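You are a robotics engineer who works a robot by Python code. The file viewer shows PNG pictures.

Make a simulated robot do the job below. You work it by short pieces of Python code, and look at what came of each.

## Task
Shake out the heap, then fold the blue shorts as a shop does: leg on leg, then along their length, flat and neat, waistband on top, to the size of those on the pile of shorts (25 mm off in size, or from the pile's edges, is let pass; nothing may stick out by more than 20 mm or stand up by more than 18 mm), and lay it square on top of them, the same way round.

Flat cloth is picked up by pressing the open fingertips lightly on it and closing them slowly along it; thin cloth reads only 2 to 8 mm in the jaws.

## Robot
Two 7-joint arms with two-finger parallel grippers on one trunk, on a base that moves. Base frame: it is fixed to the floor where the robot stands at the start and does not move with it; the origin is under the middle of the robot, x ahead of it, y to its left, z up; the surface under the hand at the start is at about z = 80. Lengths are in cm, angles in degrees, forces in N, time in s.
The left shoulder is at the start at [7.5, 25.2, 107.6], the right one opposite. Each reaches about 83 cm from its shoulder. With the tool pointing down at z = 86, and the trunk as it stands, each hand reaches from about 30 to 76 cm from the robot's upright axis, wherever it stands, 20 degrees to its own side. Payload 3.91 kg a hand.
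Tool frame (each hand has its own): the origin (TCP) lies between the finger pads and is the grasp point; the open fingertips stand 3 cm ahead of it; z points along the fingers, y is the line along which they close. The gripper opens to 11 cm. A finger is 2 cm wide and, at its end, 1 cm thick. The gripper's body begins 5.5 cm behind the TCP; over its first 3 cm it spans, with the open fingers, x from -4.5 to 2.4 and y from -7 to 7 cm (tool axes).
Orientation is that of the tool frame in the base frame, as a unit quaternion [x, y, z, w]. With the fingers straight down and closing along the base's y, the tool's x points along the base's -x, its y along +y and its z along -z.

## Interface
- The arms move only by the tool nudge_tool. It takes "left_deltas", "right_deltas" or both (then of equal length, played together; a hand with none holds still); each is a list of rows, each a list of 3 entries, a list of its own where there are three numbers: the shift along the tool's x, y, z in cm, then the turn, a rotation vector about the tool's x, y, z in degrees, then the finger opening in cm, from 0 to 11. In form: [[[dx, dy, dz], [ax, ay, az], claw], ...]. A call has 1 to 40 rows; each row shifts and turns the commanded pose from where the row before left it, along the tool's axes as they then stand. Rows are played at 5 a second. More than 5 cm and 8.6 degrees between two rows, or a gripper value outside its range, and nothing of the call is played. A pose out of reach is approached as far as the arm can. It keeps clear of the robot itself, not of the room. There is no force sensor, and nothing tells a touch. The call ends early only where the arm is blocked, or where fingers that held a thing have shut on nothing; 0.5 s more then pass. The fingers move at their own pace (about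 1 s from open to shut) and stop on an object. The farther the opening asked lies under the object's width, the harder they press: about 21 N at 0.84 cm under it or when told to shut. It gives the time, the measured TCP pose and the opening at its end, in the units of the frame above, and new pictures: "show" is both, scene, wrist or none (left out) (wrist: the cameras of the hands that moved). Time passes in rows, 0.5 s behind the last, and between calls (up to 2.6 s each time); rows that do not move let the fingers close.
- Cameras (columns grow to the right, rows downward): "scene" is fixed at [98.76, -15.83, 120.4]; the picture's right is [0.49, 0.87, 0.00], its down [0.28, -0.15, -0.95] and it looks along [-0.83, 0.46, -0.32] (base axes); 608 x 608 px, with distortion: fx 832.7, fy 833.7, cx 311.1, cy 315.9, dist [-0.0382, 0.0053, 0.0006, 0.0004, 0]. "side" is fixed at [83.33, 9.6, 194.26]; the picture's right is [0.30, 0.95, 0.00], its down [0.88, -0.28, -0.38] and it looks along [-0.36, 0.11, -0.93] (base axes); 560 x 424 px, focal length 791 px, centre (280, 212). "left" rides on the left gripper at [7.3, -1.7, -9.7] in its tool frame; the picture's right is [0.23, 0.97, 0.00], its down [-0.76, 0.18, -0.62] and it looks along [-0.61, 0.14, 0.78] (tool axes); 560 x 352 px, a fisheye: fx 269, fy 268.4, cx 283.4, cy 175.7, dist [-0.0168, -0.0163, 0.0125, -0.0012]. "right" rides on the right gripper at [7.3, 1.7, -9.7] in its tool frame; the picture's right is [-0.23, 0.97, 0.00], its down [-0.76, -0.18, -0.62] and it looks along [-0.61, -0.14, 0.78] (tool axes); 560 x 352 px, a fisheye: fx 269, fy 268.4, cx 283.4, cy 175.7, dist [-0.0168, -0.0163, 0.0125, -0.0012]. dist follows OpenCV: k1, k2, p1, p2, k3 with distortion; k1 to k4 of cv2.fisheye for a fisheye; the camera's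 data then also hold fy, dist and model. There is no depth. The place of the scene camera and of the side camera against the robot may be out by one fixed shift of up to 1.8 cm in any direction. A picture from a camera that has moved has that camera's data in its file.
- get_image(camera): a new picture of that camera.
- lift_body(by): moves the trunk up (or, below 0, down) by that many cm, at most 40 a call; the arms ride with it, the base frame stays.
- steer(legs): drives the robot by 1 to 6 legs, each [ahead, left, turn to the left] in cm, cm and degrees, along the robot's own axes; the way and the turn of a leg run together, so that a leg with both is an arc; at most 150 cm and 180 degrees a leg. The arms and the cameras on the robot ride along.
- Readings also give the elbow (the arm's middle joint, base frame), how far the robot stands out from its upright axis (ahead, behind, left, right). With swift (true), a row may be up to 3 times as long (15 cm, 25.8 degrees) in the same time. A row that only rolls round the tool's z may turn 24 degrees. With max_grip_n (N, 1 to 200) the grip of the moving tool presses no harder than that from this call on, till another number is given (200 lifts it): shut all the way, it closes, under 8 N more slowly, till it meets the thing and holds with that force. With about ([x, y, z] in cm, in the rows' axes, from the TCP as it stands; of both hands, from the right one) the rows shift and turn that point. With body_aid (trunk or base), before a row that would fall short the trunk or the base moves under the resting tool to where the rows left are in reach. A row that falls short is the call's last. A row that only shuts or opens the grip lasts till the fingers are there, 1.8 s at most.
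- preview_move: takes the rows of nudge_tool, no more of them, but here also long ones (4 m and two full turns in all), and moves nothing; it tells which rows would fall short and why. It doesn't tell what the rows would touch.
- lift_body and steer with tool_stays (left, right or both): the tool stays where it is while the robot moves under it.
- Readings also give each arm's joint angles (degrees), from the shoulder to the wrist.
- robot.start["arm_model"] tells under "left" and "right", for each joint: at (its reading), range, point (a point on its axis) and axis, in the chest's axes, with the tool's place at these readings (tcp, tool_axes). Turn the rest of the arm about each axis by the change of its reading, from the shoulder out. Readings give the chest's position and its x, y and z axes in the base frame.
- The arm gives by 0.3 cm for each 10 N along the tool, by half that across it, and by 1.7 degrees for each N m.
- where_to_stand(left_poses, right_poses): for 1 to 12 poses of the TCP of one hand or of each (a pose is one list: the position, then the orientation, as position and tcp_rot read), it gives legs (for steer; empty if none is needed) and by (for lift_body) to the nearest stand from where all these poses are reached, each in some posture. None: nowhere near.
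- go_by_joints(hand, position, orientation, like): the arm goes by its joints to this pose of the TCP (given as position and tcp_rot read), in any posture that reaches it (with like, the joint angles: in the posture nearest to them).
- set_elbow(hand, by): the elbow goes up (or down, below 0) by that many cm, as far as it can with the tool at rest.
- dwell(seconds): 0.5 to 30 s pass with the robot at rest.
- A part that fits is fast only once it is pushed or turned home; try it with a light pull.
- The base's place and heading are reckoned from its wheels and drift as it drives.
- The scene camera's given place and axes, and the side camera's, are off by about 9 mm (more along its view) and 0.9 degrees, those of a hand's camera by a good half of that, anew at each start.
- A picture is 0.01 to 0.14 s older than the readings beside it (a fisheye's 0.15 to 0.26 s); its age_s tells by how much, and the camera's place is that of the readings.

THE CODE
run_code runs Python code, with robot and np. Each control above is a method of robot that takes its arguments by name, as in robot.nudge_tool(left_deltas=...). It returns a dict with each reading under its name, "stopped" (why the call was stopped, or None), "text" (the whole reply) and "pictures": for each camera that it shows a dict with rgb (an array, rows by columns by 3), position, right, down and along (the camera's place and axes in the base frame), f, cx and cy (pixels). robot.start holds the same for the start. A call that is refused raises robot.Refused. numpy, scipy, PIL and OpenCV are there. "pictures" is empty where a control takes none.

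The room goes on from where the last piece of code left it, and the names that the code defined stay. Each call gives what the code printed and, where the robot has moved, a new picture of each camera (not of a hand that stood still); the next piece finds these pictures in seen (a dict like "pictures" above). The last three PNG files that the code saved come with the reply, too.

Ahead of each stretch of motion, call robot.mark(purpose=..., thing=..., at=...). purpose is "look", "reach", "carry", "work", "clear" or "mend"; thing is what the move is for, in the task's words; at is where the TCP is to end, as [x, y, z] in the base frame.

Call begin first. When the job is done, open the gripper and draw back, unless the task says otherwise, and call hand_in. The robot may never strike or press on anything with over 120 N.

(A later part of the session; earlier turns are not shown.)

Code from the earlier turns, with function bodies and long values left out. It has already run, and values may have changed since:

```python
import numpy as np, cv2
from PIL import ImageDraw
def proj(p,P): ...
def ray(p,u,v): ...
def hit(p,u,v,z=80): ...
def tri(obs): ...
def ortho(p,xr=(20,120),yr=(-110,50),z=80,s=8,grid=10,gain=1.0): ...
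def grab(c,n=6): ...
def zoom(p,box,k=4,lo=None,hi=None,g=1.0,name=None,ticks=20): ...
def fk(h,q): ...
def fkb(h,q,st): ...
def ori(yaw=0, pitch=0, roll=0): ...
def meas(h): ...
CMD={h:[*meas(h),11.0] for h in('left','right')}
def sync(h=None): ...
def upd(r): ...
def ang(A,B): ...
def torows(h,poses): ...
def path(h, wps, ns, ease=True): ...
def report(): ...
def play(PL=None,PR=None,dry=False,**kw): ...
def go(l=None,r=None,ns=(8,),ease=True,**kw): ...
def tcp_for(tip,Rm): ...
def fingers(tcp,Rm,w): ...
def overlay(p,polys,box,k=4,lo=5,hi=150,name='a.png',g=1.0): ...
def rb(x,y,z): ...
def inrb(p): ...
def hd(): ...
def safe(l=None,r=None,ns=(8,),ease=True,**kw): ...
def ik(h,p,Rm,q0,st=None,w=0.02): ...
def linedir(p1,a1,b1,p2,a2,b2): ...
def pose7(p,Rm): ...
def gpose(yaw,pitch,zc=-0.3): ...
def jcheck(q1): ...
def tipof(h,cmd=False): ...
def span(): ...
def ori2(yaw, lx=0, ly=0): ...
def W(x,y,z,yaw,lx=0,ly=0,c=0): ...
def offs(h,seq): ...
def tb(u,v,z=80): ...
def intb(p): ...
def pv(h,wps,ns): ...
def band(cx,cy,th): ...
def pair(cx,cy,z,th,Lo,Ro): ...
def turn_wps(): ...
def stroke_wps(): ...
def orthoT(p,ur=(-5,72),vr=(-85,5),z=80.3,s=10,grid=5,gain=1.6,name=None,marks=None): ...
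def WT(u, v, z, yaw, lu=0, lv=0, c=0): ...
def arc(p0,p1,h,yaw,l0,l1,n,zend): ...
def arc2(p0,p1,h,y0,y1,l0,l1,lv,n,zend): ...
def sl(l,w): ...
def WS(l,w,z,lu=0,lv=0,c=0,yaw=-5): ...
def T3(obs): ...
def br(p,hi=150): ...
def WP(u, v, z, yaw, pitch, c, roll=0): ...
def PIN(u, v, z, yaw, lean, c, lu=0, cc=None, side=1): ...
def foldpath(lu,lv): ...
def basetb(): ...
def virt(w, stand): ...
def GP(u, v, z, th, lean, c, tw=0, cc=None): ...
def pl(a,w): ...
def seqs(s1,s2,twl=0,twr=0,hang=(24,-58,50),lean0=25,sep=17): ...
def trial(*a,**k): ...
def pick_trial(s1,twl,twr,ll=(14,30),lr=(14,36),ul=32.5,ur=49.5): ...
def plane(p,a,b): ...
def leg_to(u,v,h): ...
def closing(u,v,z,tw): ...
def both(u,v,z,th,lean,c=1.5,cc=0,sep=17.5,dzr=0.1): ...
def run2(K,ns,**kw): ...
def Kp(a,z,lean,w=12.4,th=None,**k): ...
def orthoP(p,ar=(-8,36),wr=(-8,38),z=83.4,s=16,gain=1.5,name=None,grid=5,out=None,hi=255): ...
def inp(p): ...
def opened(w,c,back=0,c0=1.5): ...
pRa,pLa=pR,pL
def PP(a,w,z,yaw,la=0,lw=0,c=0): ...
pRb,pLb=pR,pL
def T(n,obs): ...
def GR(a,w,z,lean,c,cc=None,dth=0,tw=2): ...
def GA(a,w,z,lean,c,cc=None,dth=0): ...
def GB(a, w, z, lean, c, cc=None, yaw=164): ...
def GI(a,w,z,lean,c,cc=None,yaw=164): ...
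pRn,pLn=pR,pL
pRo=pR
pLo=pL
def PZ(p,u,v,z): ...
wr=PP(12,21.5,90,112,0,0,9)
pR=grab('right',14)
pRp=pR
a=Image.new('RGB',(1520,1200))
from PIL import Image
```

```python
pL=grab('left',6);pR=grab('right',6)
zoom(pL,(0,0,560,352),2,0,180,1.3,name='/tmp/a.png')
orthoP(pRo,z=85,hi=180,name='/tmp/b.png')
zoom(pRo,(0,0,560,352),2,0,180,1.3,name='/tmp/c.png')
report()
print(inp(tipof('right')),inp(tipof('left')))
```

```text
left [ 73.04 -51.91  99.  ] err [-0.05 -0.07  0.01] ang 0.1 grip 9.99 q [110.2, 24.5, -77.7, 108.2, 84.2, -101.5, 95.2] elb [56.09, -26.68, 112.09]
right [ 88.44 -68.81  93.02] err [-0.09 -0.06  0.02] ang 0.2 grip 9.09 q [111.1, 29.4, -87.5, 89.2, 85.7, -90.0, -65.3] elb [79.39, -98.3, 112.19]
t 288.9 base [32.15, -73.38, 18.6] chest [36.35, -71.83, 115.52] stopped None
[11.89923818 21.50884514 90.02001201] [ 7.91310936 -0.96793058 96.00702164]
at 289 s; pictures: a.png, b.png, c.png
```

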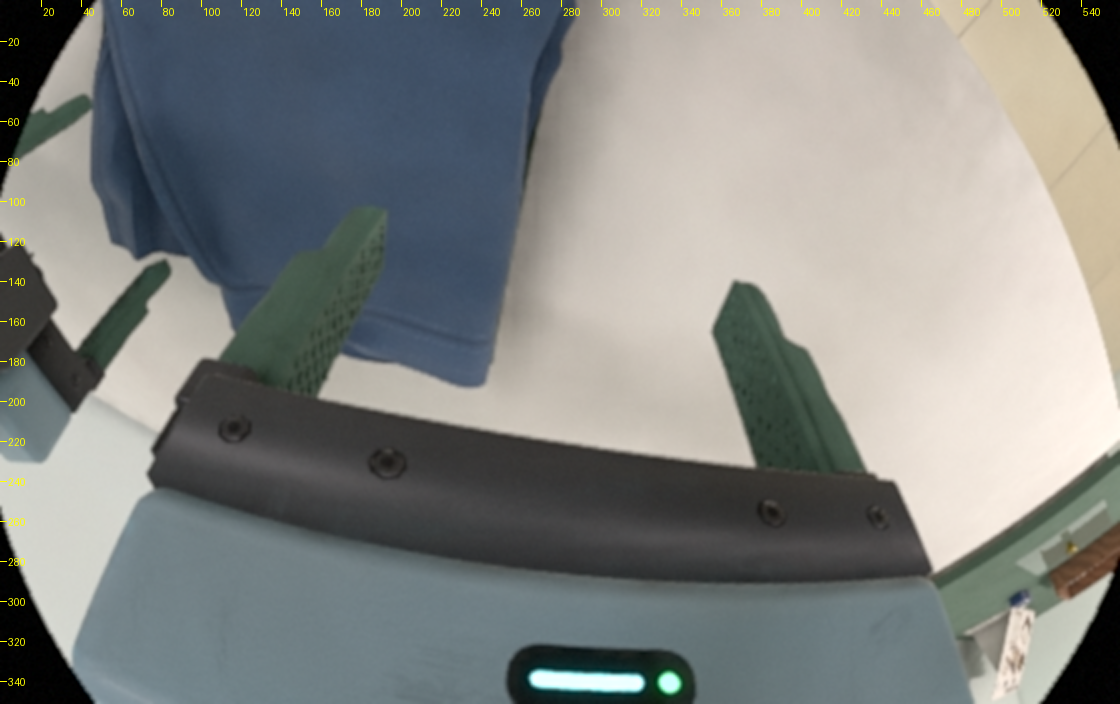

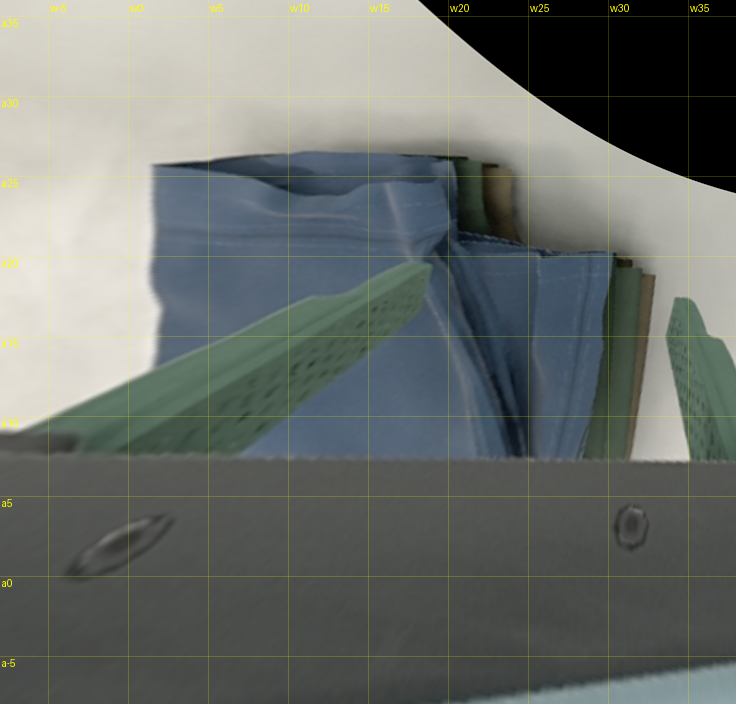

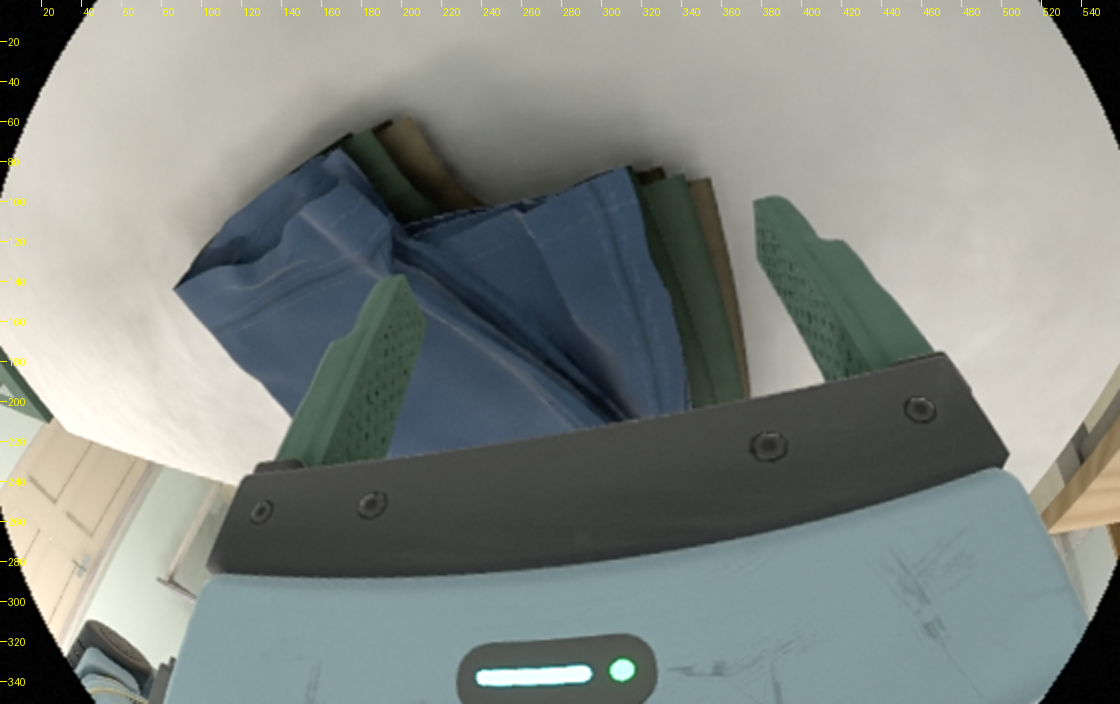

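```python
def tips(P):
    p,Rm,c=P
    return [inp(p+3*Rm[:,2]+s*(c/2+0.5)*Rm[:,1]) for s in(-1,1)]
P1=PP(11.7,20.7,84.6,110,0,0,9)
print(tips(P1),tips(CMD['right']))
I=orthoP(pR,ar=(-5,30),wr=(10,36),z=85.8,s=26,hi=150,out=[tuple(t[:2]) for t in tips(P1)],name='/tmp/a.png')
I=orthoP(pRo,ar=(-5,30),wr=(10,36),z=85.8,s=26,hi=180,out=[tuple(t[:2]) for t in tips(P1)],name='/tmp/b.png')
zoom(pR,(100,0,460,200),3,0,120,1.2,name='/tmp/c.png')
```

```text
[array([16.3984631 , 18.98989928, 84.6       ]), array([ 7.0015369 , 22.41010072, 84.6       ])] [array([16.63591927, 19.62696703, 90.        ]), array([ 7.36408073, 23.37303297, 90.        ])]
at 289 s; pictures: a.png, b.png, c.png
```

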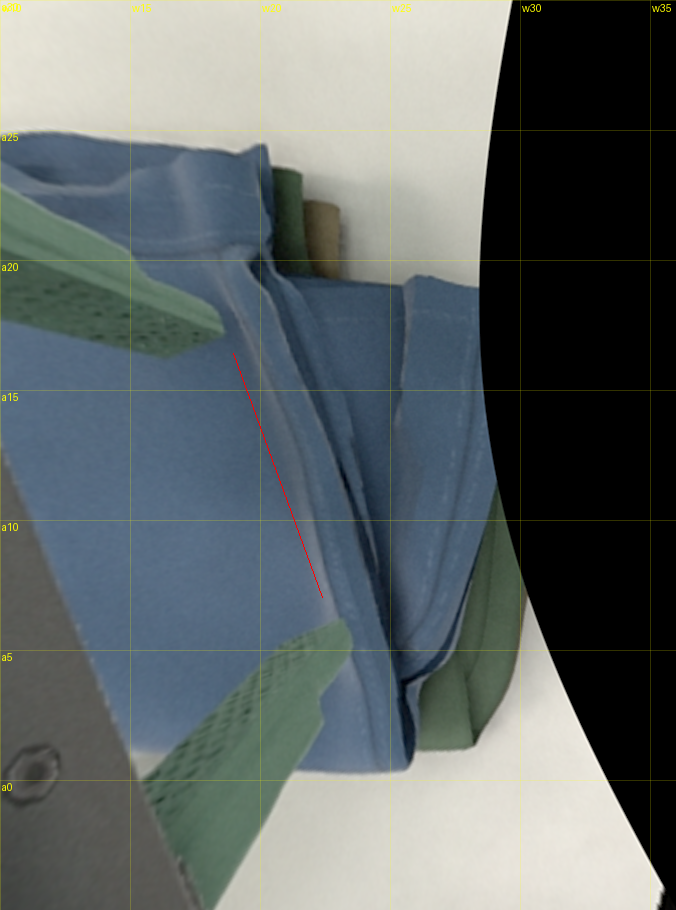

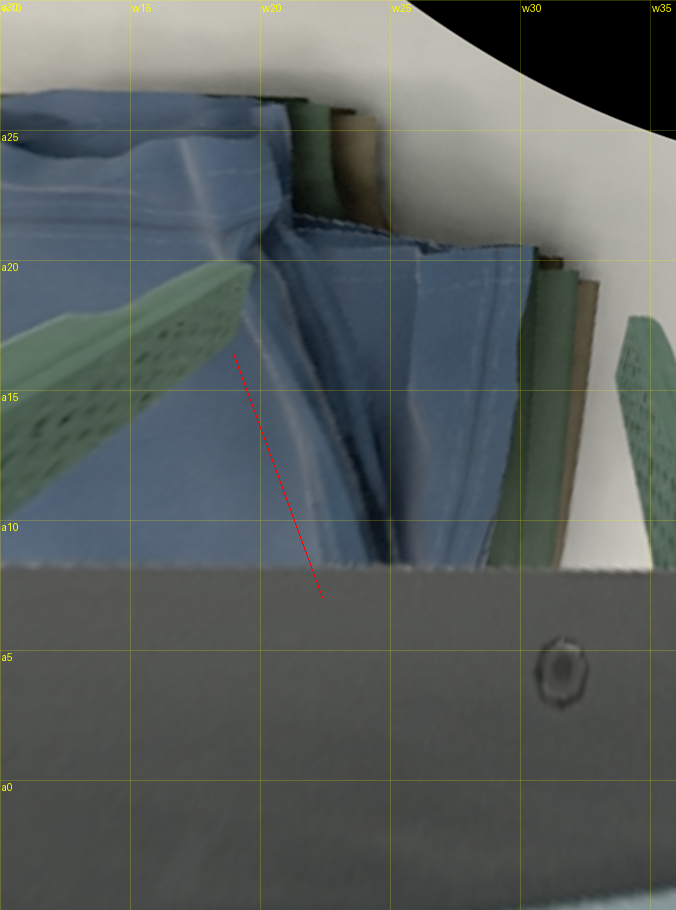

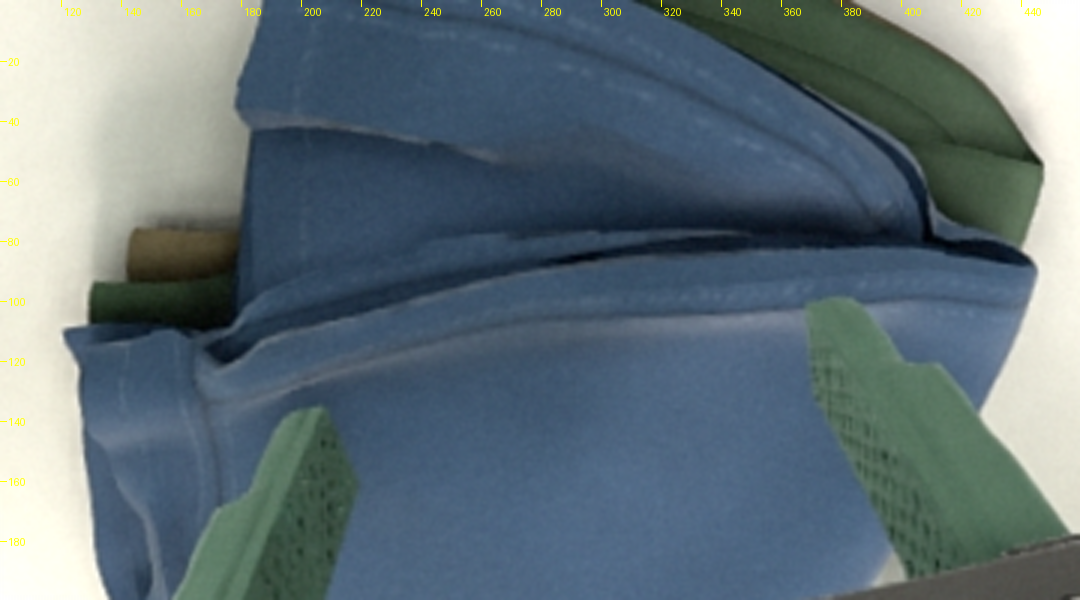

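```python
P1=PP(12,21.5,84.7,112,0,0,9)
robot.mark(purpose='work',thing='blue shorts (pat the side edge flat)',at=[float(x) for x in P1[0]])
r=safe(r=[PP(12,21.5,86.3,112,0,0,9),P1,P1],ns=(3,4,2))
pD=grab('right',4)
print(inp(tipof('right')))
zoom(pD,(0,0,560,352),2,0,120,1.2,name='/tmp/a.png')
```

```text
right_deltas 9 max step 1.51 0.0
every row is in reach
right_deltas 9 max step 1.51 0.0
left [ 73.04 -51.91  99.01] err [-0.05 -0.07  0.02] ang 0.1 grip 9.99 q [110.2, 24.5, -77.6, 108.2, 84.2, -101.5, 95.2] elb [56.09, -26.68, 112.19]
right [ 88.55 -68.83  87.67] err [ 0.02 -0.08 -0.03] ang 0.2 grip 8.78 q [106.0, 28.8, -89.2, 87.4, 81.4, -85.6, -66.3] elb [79.09, -98.12, 109.38]
t 291.1 base [32.15, -73.38, 18.6] chest [36.35, -71.83, 115.52] stopped None
[11.98218276 21.583797   84.67001199]
at 291 s; pictures: scene, right, side, a.png
```

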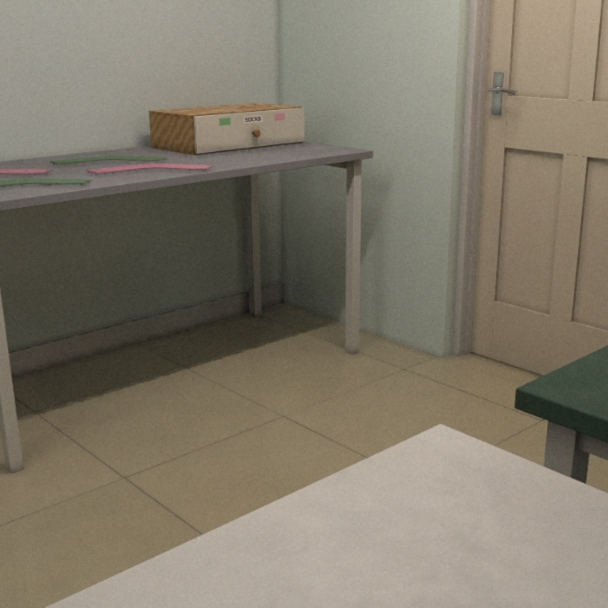

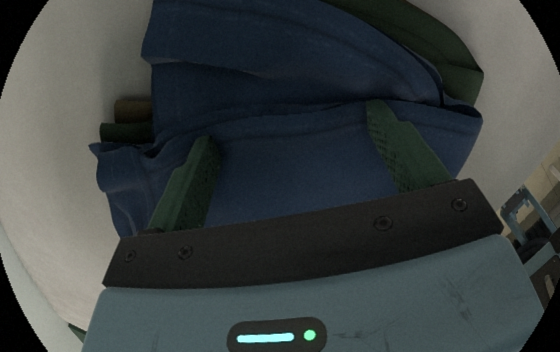

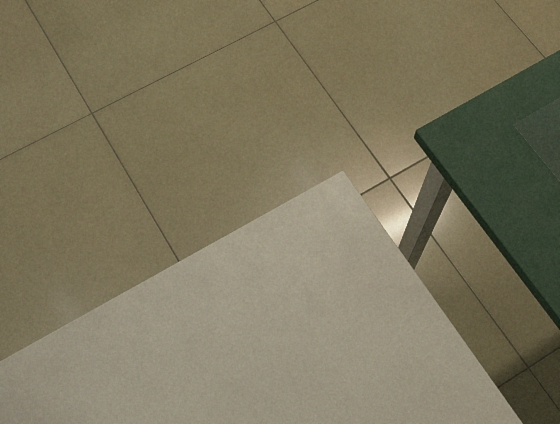

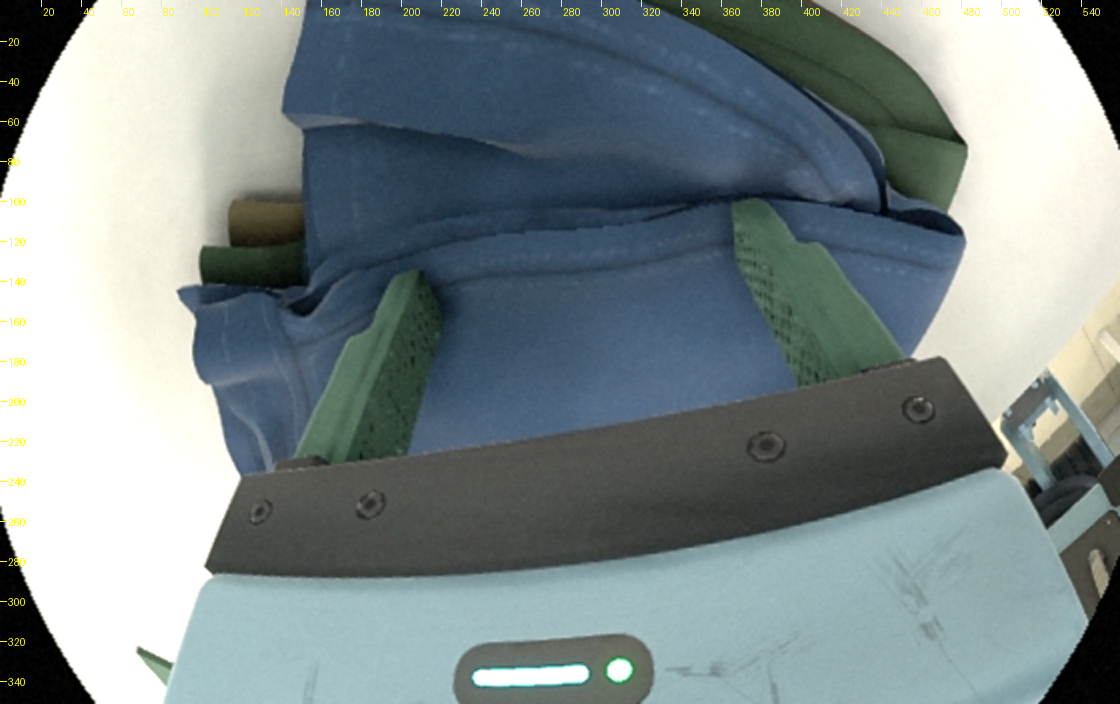

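```python
P2=PP(12,21.5,84.35,112,0,0,9)
r=safe(r=[P2,P2,PP(12,21.5,86.5,112,0,0,9),PP(12,21.5,90,112,0,0,9)],ns=(2,3,3,3))
pE=grab('right',6)
a=zoom(pR,(100,0,460,200),3,0,120,1.2);b=zoom(pE,(100,0,460,200),3,0,120,1.2)
I=Image.new('RGB',(a.width,a.height*2));I.paste(a,(0,0));I.paste(b,(0,a.height));I.save('/tmp/a.png')
```

```text
right_deltas 11 max step 1.41 0.0
every row is in reach
right_deltas 11 max step 1.41 0.0
left [ 73.05 -51.91  99.01] err [-0.04 -0.07  0.02] ang 0.1 grip 9.99 q [110.1, 24.5, -77.7, 108.2, 84.1, -101.4, 95.2] elb [56.09, -26.68, 112.19]
right [ 88.54 -68.83  93.  ] err [ 0.01 -0.08 -0.  ] ang 0.3 grip 9.06 q [110.7, 29.4, -87.1, 89.1, 85.4, -90.2, -65.6] elb [79.31, -98.31, 112.09]
t 293.8 base [32.15, -73.38, 18.6] chest [36.35, -71.84, 115.56] stopped None
at 294 s; pictures: scene, right, side, a.png
```

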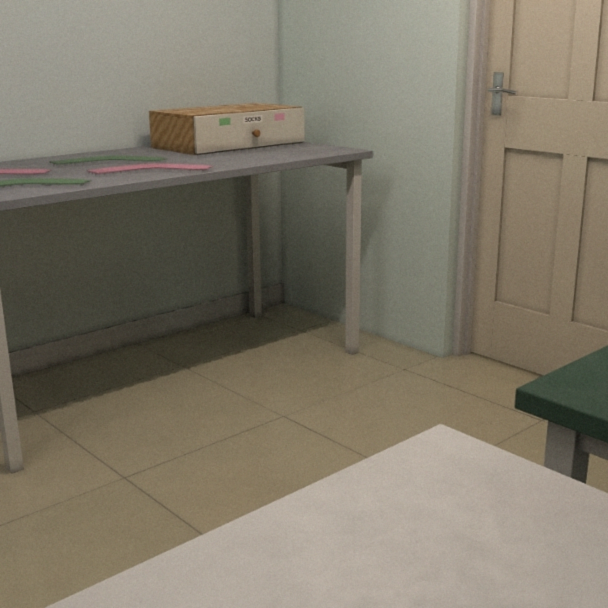

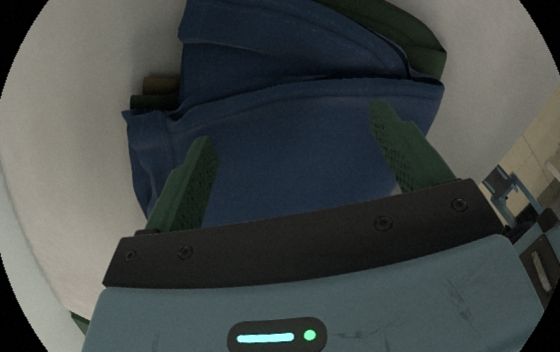

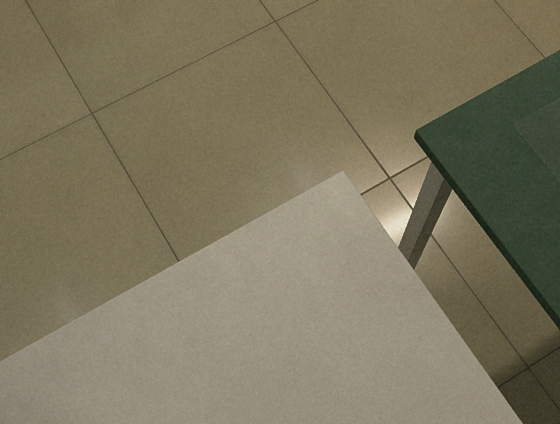

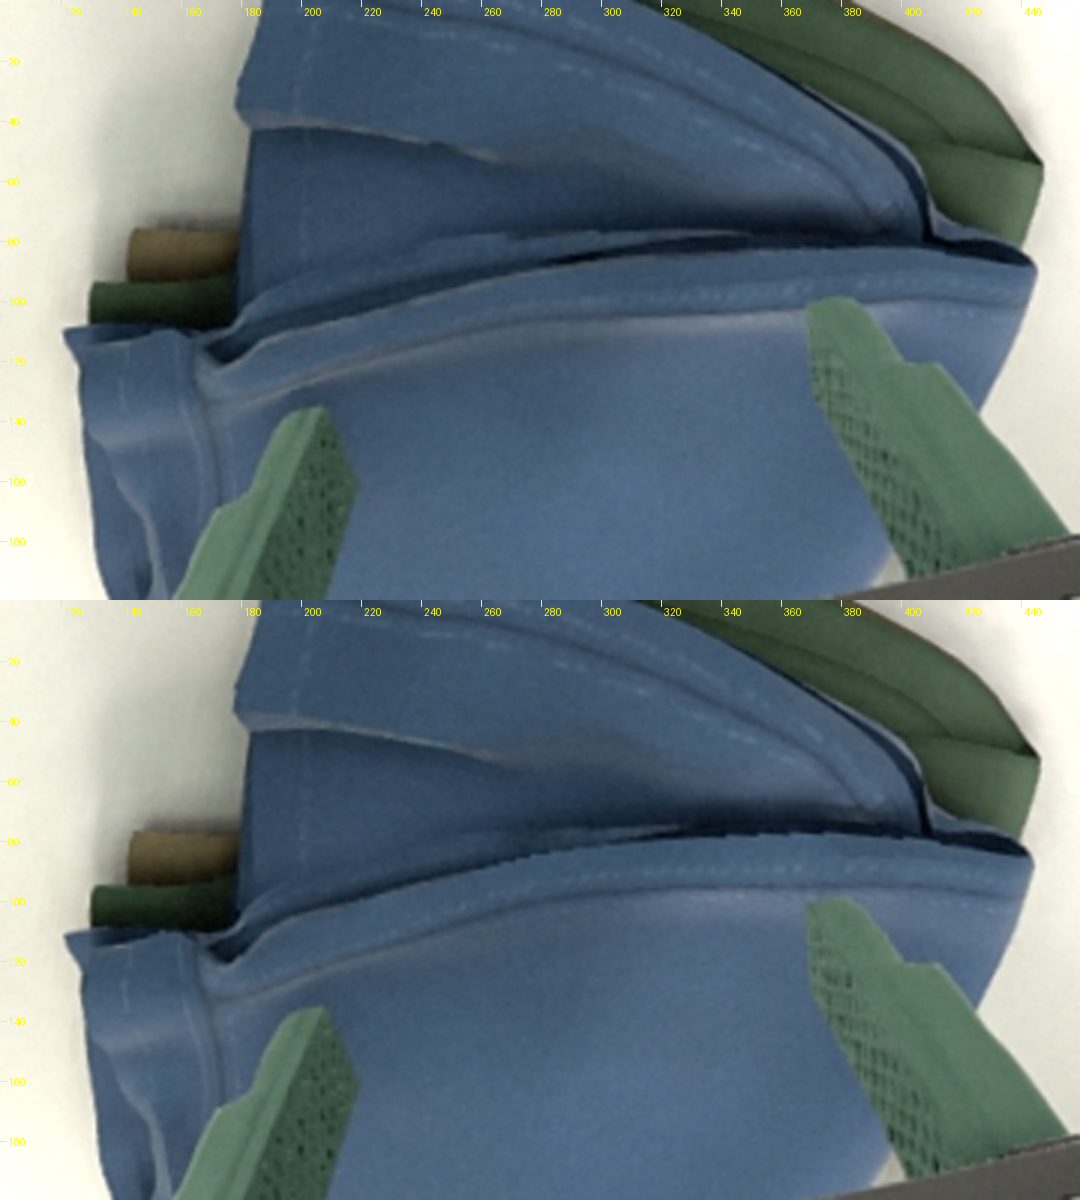

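```python
def camat(h,pic,P):
    p0,R0=meas(h);q=dict(pic);M=P[1]@R0.T
    q['position']=P[0]+M@(np.array(pic['position'])-p0)
    for k in('right','down','along'):q[k]=M@np.array(pic[k])
    return q
outl=[(0.5,0.5),(26,0.5),(26,20),(20.5,20),(20,31),(5,29),(0,27),(0.5,0.5)]
O3=np.array([tb(*pl(a,w),85) for a,w in outl])
def showc(h,pic,P):
    q=camat(h,pic,P);uv=proj(q,O3);I=Image.fromarray(pic['rgb']);D=ImageDraw.Draw(I);D.line([tuple(x) for x in uv],fill='red',width=2);return I
pL=grab('left',2)
cs=[('right',pE,PP(4,22,108,10,10,0,11)),('right',pE,PP(2,24,106,20,15,0,11)),('left',pL,PP(3,-6,106,0,10,15,11)),('left',pL,PP(3,-6,106,-25,10,15,11))]
I=Image.new('RGB',(1120,704))
for i,c in enumerate(cs):I.paste(showc(*c),(560*(i%2),352*(i//2)))
I.save('/tmp/a.png')
for c in cs:print(c[2][0].round(1),c[2][1][:,2].round(2))
```

```text
[ 81.6 -73.7 111. ] [ 0.15  0.09 -0.98]
[ 80.7 -76.5 108.9] [ 0.22  0.14 -0.97]
[ 65.5 -49.7 108.9] [ 0.28 -0.13 -0.95]
[ 65.5 -49.7 108.9] [ 0.28 -0.13 -0.95]
at 294 s; pictures: a.png
```

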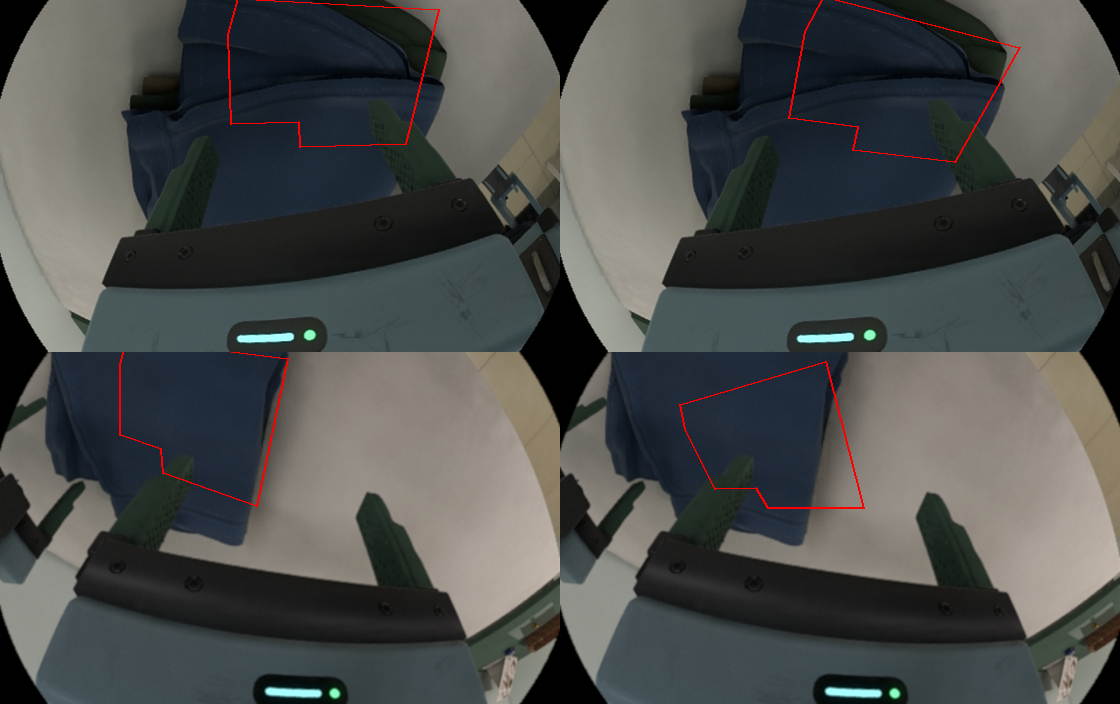

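```python
PRf=PP(0,27,105,25,0,-8,11);PLf=PP(0,-6,105,-25,0,10,11)
I=Image.new('RGB',(1120,352));I.paste(showc('right',pE,PRf),(0,0));I.paste(showc('left',pL,PLf),(560,0));I.save('/tmp/a.png')
PLp=path('left',[PLf],(14,));PRp=path('right',[PRf],(14,))
_=play(PLp,PRp,dry=True)
```

```text
left_deltas 14 max step 1.22 1.92
right_deltas 14 max step 1.87 6.24
every row is in reach
at 294 s; pictures: scene, side, a.png
```

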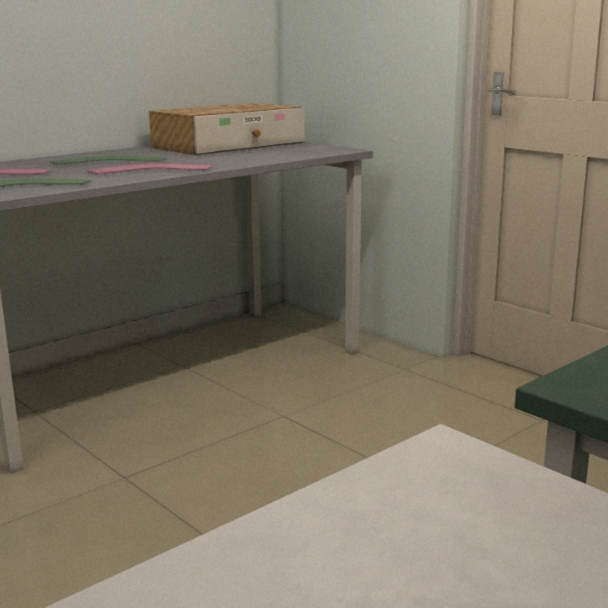

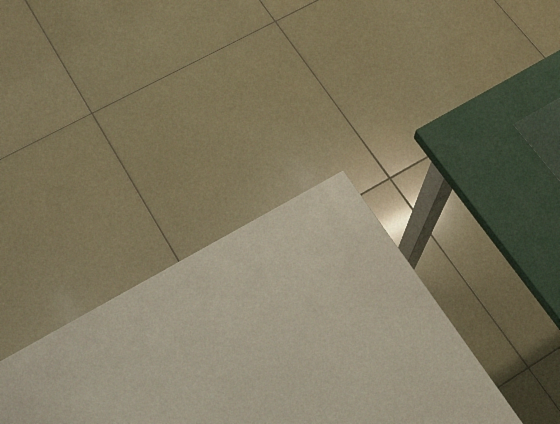

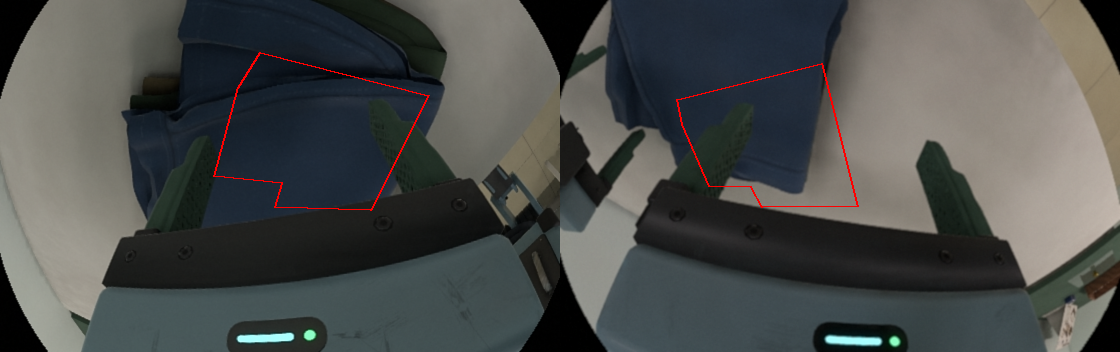

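```python
PRf=PP(2,27,105,25,6,-10,11);PLf=PP(1,-6,105,-25,6,15,11)
robot.mark(purpose='clear',thing='blue shorts on the pile',at=[float(x) for x in PRf[0]])
r=safe(l=[PLf],r=[PRf],ns=(14,))
pLf=grab('left',8);pRf=grab('right',8)
a=zoom(pRf,(160,0,480,230),3,0,150,1.3);b=zoom(pLf,(80,0,400,230),3,0,180,1.3)
I=Image.new('RGB',(a.width,a.height*2));I.paste(a,(0,0));I.paste(b,(0,a.height));I.save('/tmp/a.png')
a=orthoP(pRf,ar=(-5,31),wr=(-5,36),z=84.8,s=16,hi=150);b=orthoP(pLf,ar=(-5,31),wr=(-5,36),z=84.8,s=16,hi=180)
I=Image.new('RGB',(a.width*2,a.height));I.paste(b,(0,0));I.paste(a,(a.width,0));I.save('/tmp/b.png')
```

```text
left_deltas 14 max step 1.19 2.05
right_deltas 14 max step 1.78 6.26
every row is in reach
left_deltas 14 max step 1.19 2.05
right_deltas 14 max step 1.78 6.26
left [ 63.98 -50.76 107.9 ] err [-0.04 -0.09  0.02] ang 0.4 grip 10.89 q [112.9, 38.8, -62.3, 131.2, 95.7, -98.0, 80.6] elb [50.1, -20.7, 114.49]
right [ 82.99 -79.48 107.96] err [ 0.05 -0.18  0.02] ang 0.4 grip 10.86 q [122.3, 53.7, -76.4, 112.8, 103.4, -94.0, 23.2] elb [74.91, -111.9, 117.71]
t 297.1 base [32.15, -73.38, 18.6] chest [36.39, -71.83, 115.43] stopped None
at 297 s; pictures: scene, right, left, side, a.png, b.png
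```

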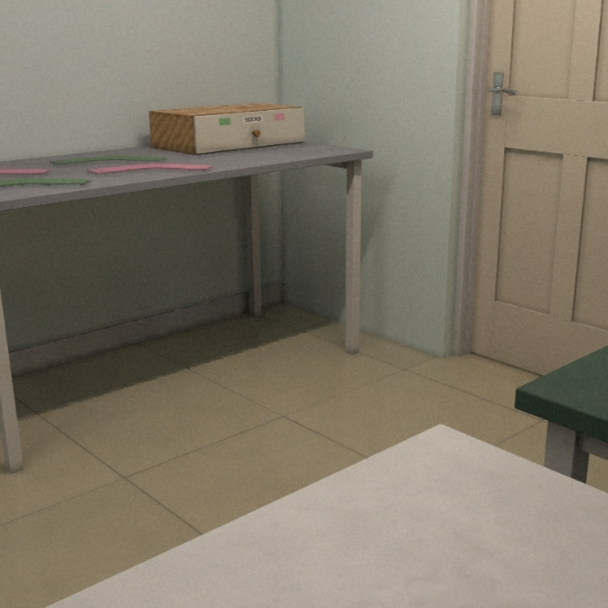

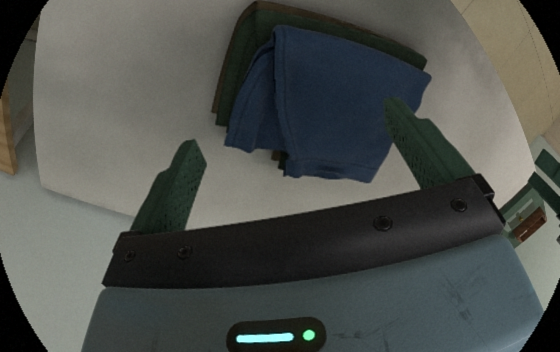

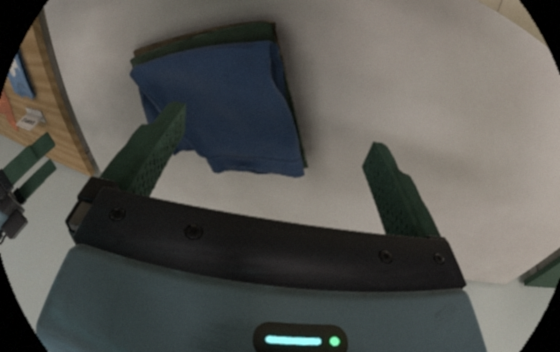

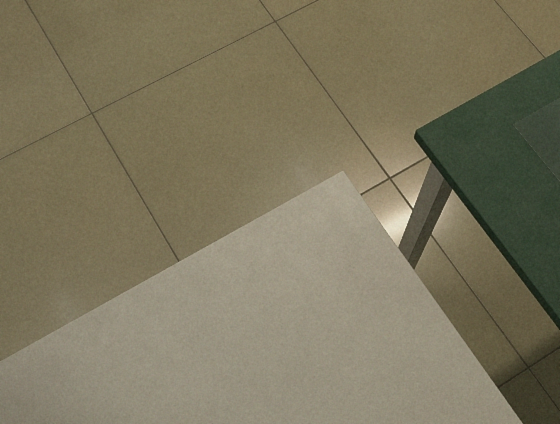

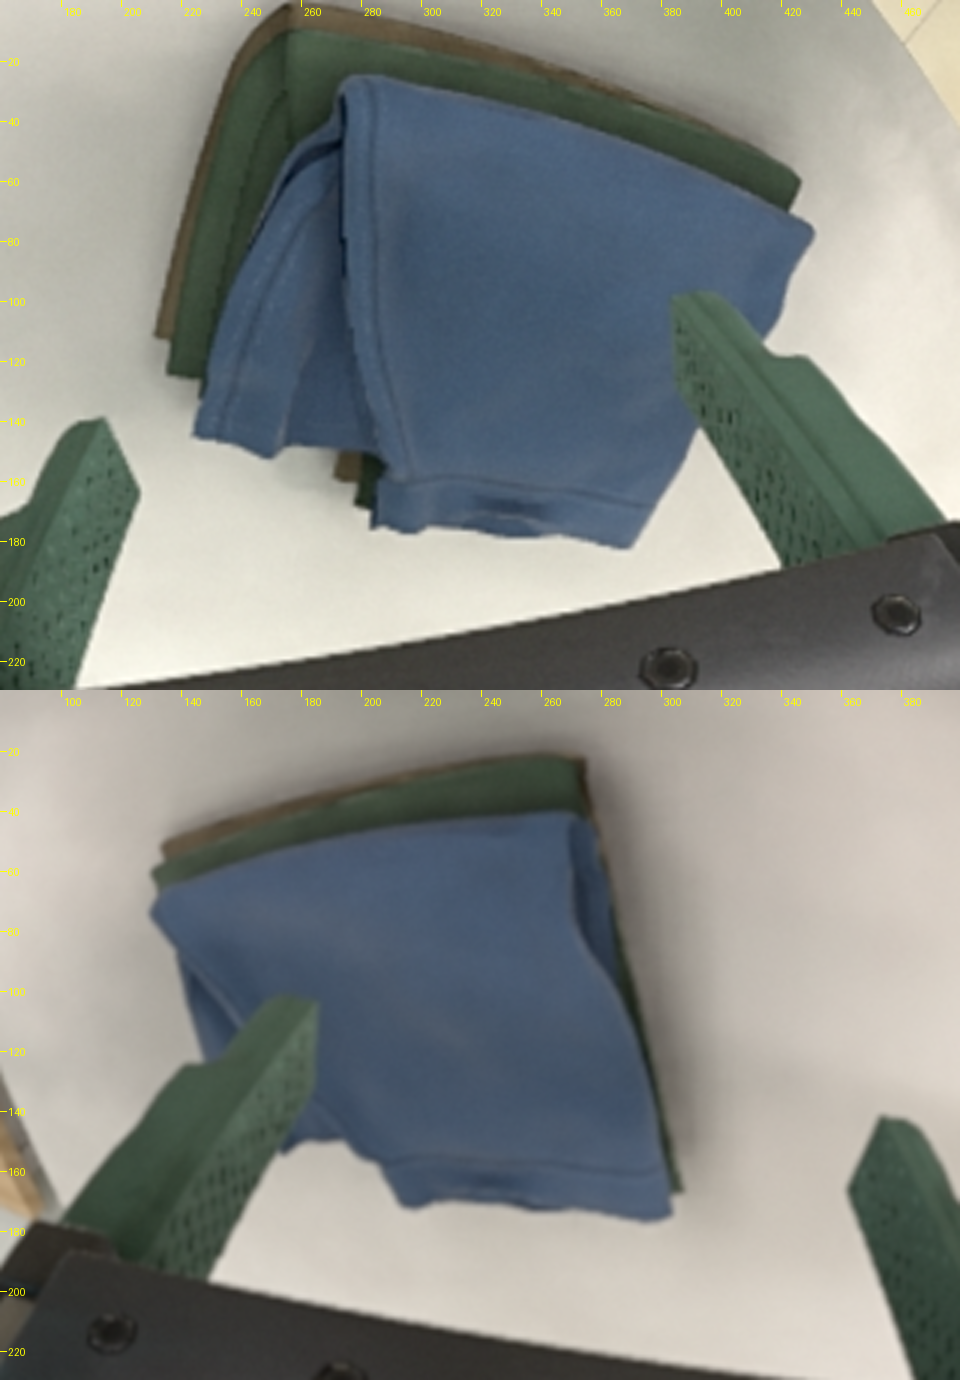

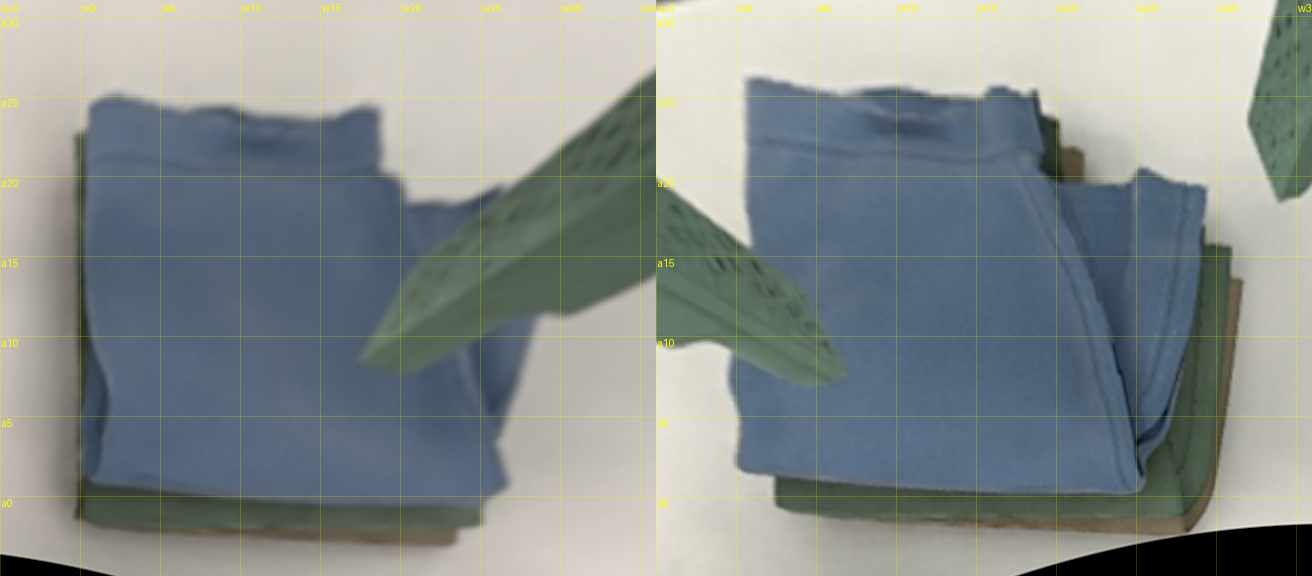

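```python
T('fold left',[(pRf,431,76.5),(pLf,271,42)])
T('fold right',[(pRf,274.5,26.5),(pLf,130.7,73)])
T('band left',[(pRf,369.7,182),(pLf,303.2,175)])
T('band right',[(pRf,283.7,175.5),(pLf,213,171.5)])
T('hem ridge',[(pRf,249.7,152.3),(pLf,174,154)])
T('green near left',[(pRf,426,60),(pLf,272,24)])
T('hem corner',[(pRf,223.5,144.5),(pRo,312,83)])
zoom(pRf,(205,0,330,190),6,10,110,1.2,name='/tmp/a.png')
zoom(pLf,(235,10,325,190),6,20,130,1.2,name='/tmp/b.png')
```

```text
fold left              [ 1.32  0.58 85.18] [0.3 0.3]
fold right             [ 0.41 25.49 85.45] [0.05 0.05]
band left              [25.43  0.87 84.65] [0.49 0.49]
band right             [24.51 18.84 84.98] [0.4 0.4]
hem ridge              [19.1  25.45 85.72] [0.44 0.44]
green near left        [-0.45  0.74 82.65] [0.32 0.32]
hem corner             [19.86 29.68 83.89] [0.29 0.29]
at 297 s; pictures: a.png, b.png
```

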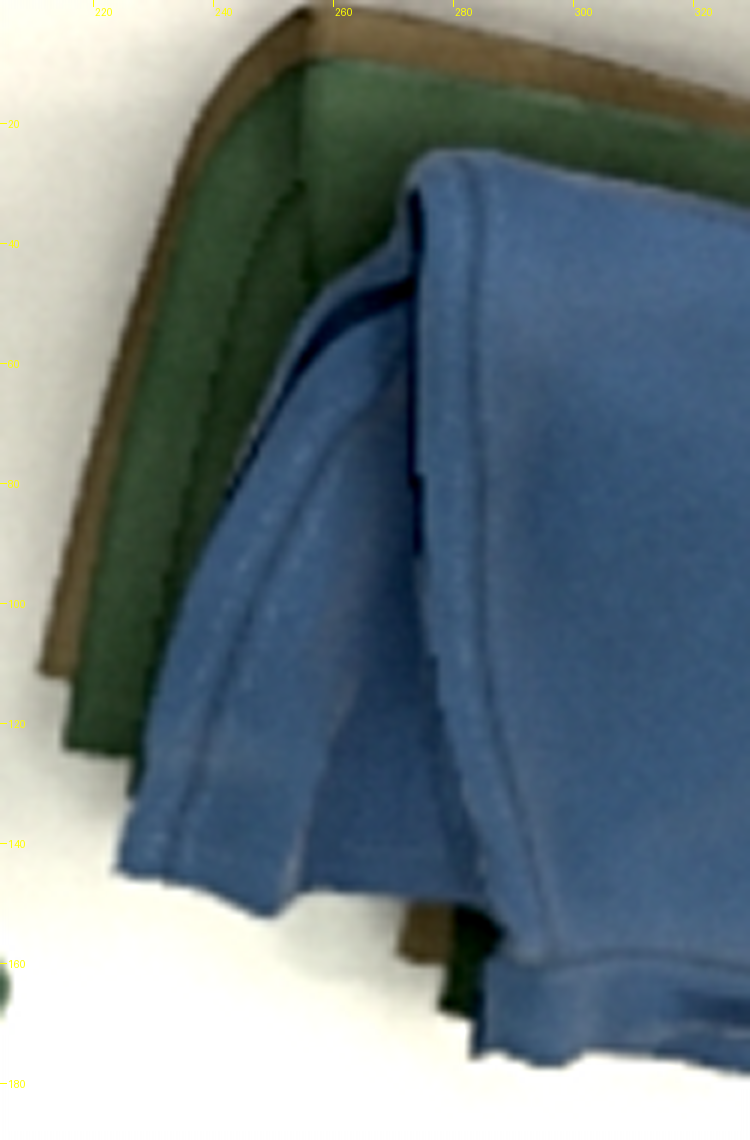

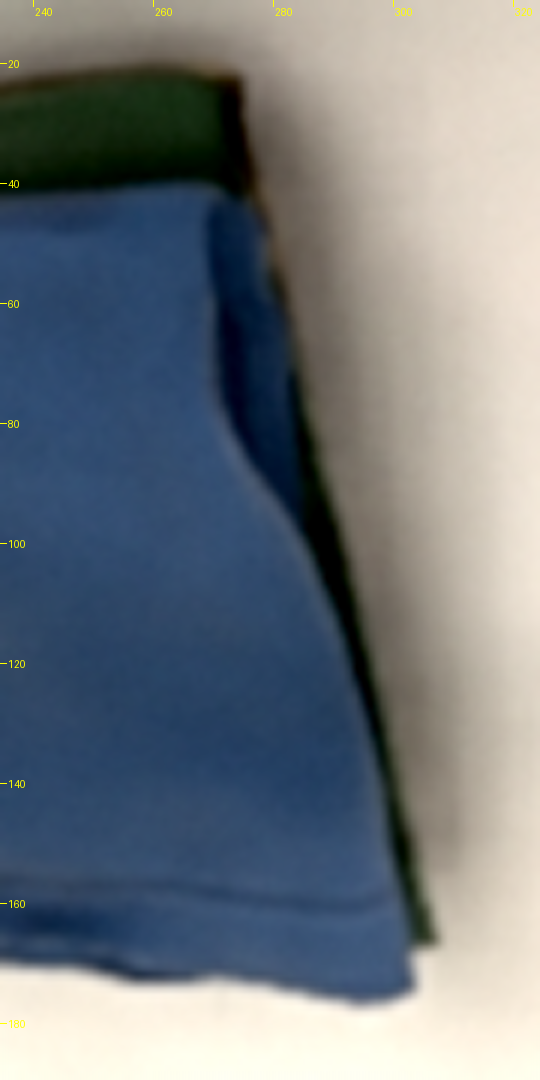

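```python
print(inp(np.array(pLf['position'])),inp(np.array(pRf['position'])),inp(np.array(pL['position'])))
ims=[]
for z in (85,85.5,86,86.5):
    row=[orthoP(p,ar=(-2,27),wr=(-3,5),z=z,s=20,hi=hi,gain=1.0,grid=2) for p,hi in((pLf,130),(pRf,120),(pL,150))]
    ims.append(row)
W,H=ims[0][0].size
I=Image.new('RGB',(W*6+30,H*2+10),'white')
for i,row in enumerate(ims):
    for j,im in enumerate(row):I.paste(im,((i%2)*(3*W+30)+j*W,(i//2)*(H+10)))
I.save('/tmp/a.png')
zoom(pRf,(360,40,450,190),7,10,150,1.2,name='/tmp/b.png')
zoom(pL,(200,0,310,200),5,20,150,1.2,name='/tmp/c.png')
```

```text
[ -7.64141376 -10.58135052 116.08      ] [ -6.627757    30.89935945 116.39      ] [ -0.24968498   0.7437431  108.19      ]
at 297 s; pictures: a.png, b.png, c.png
```

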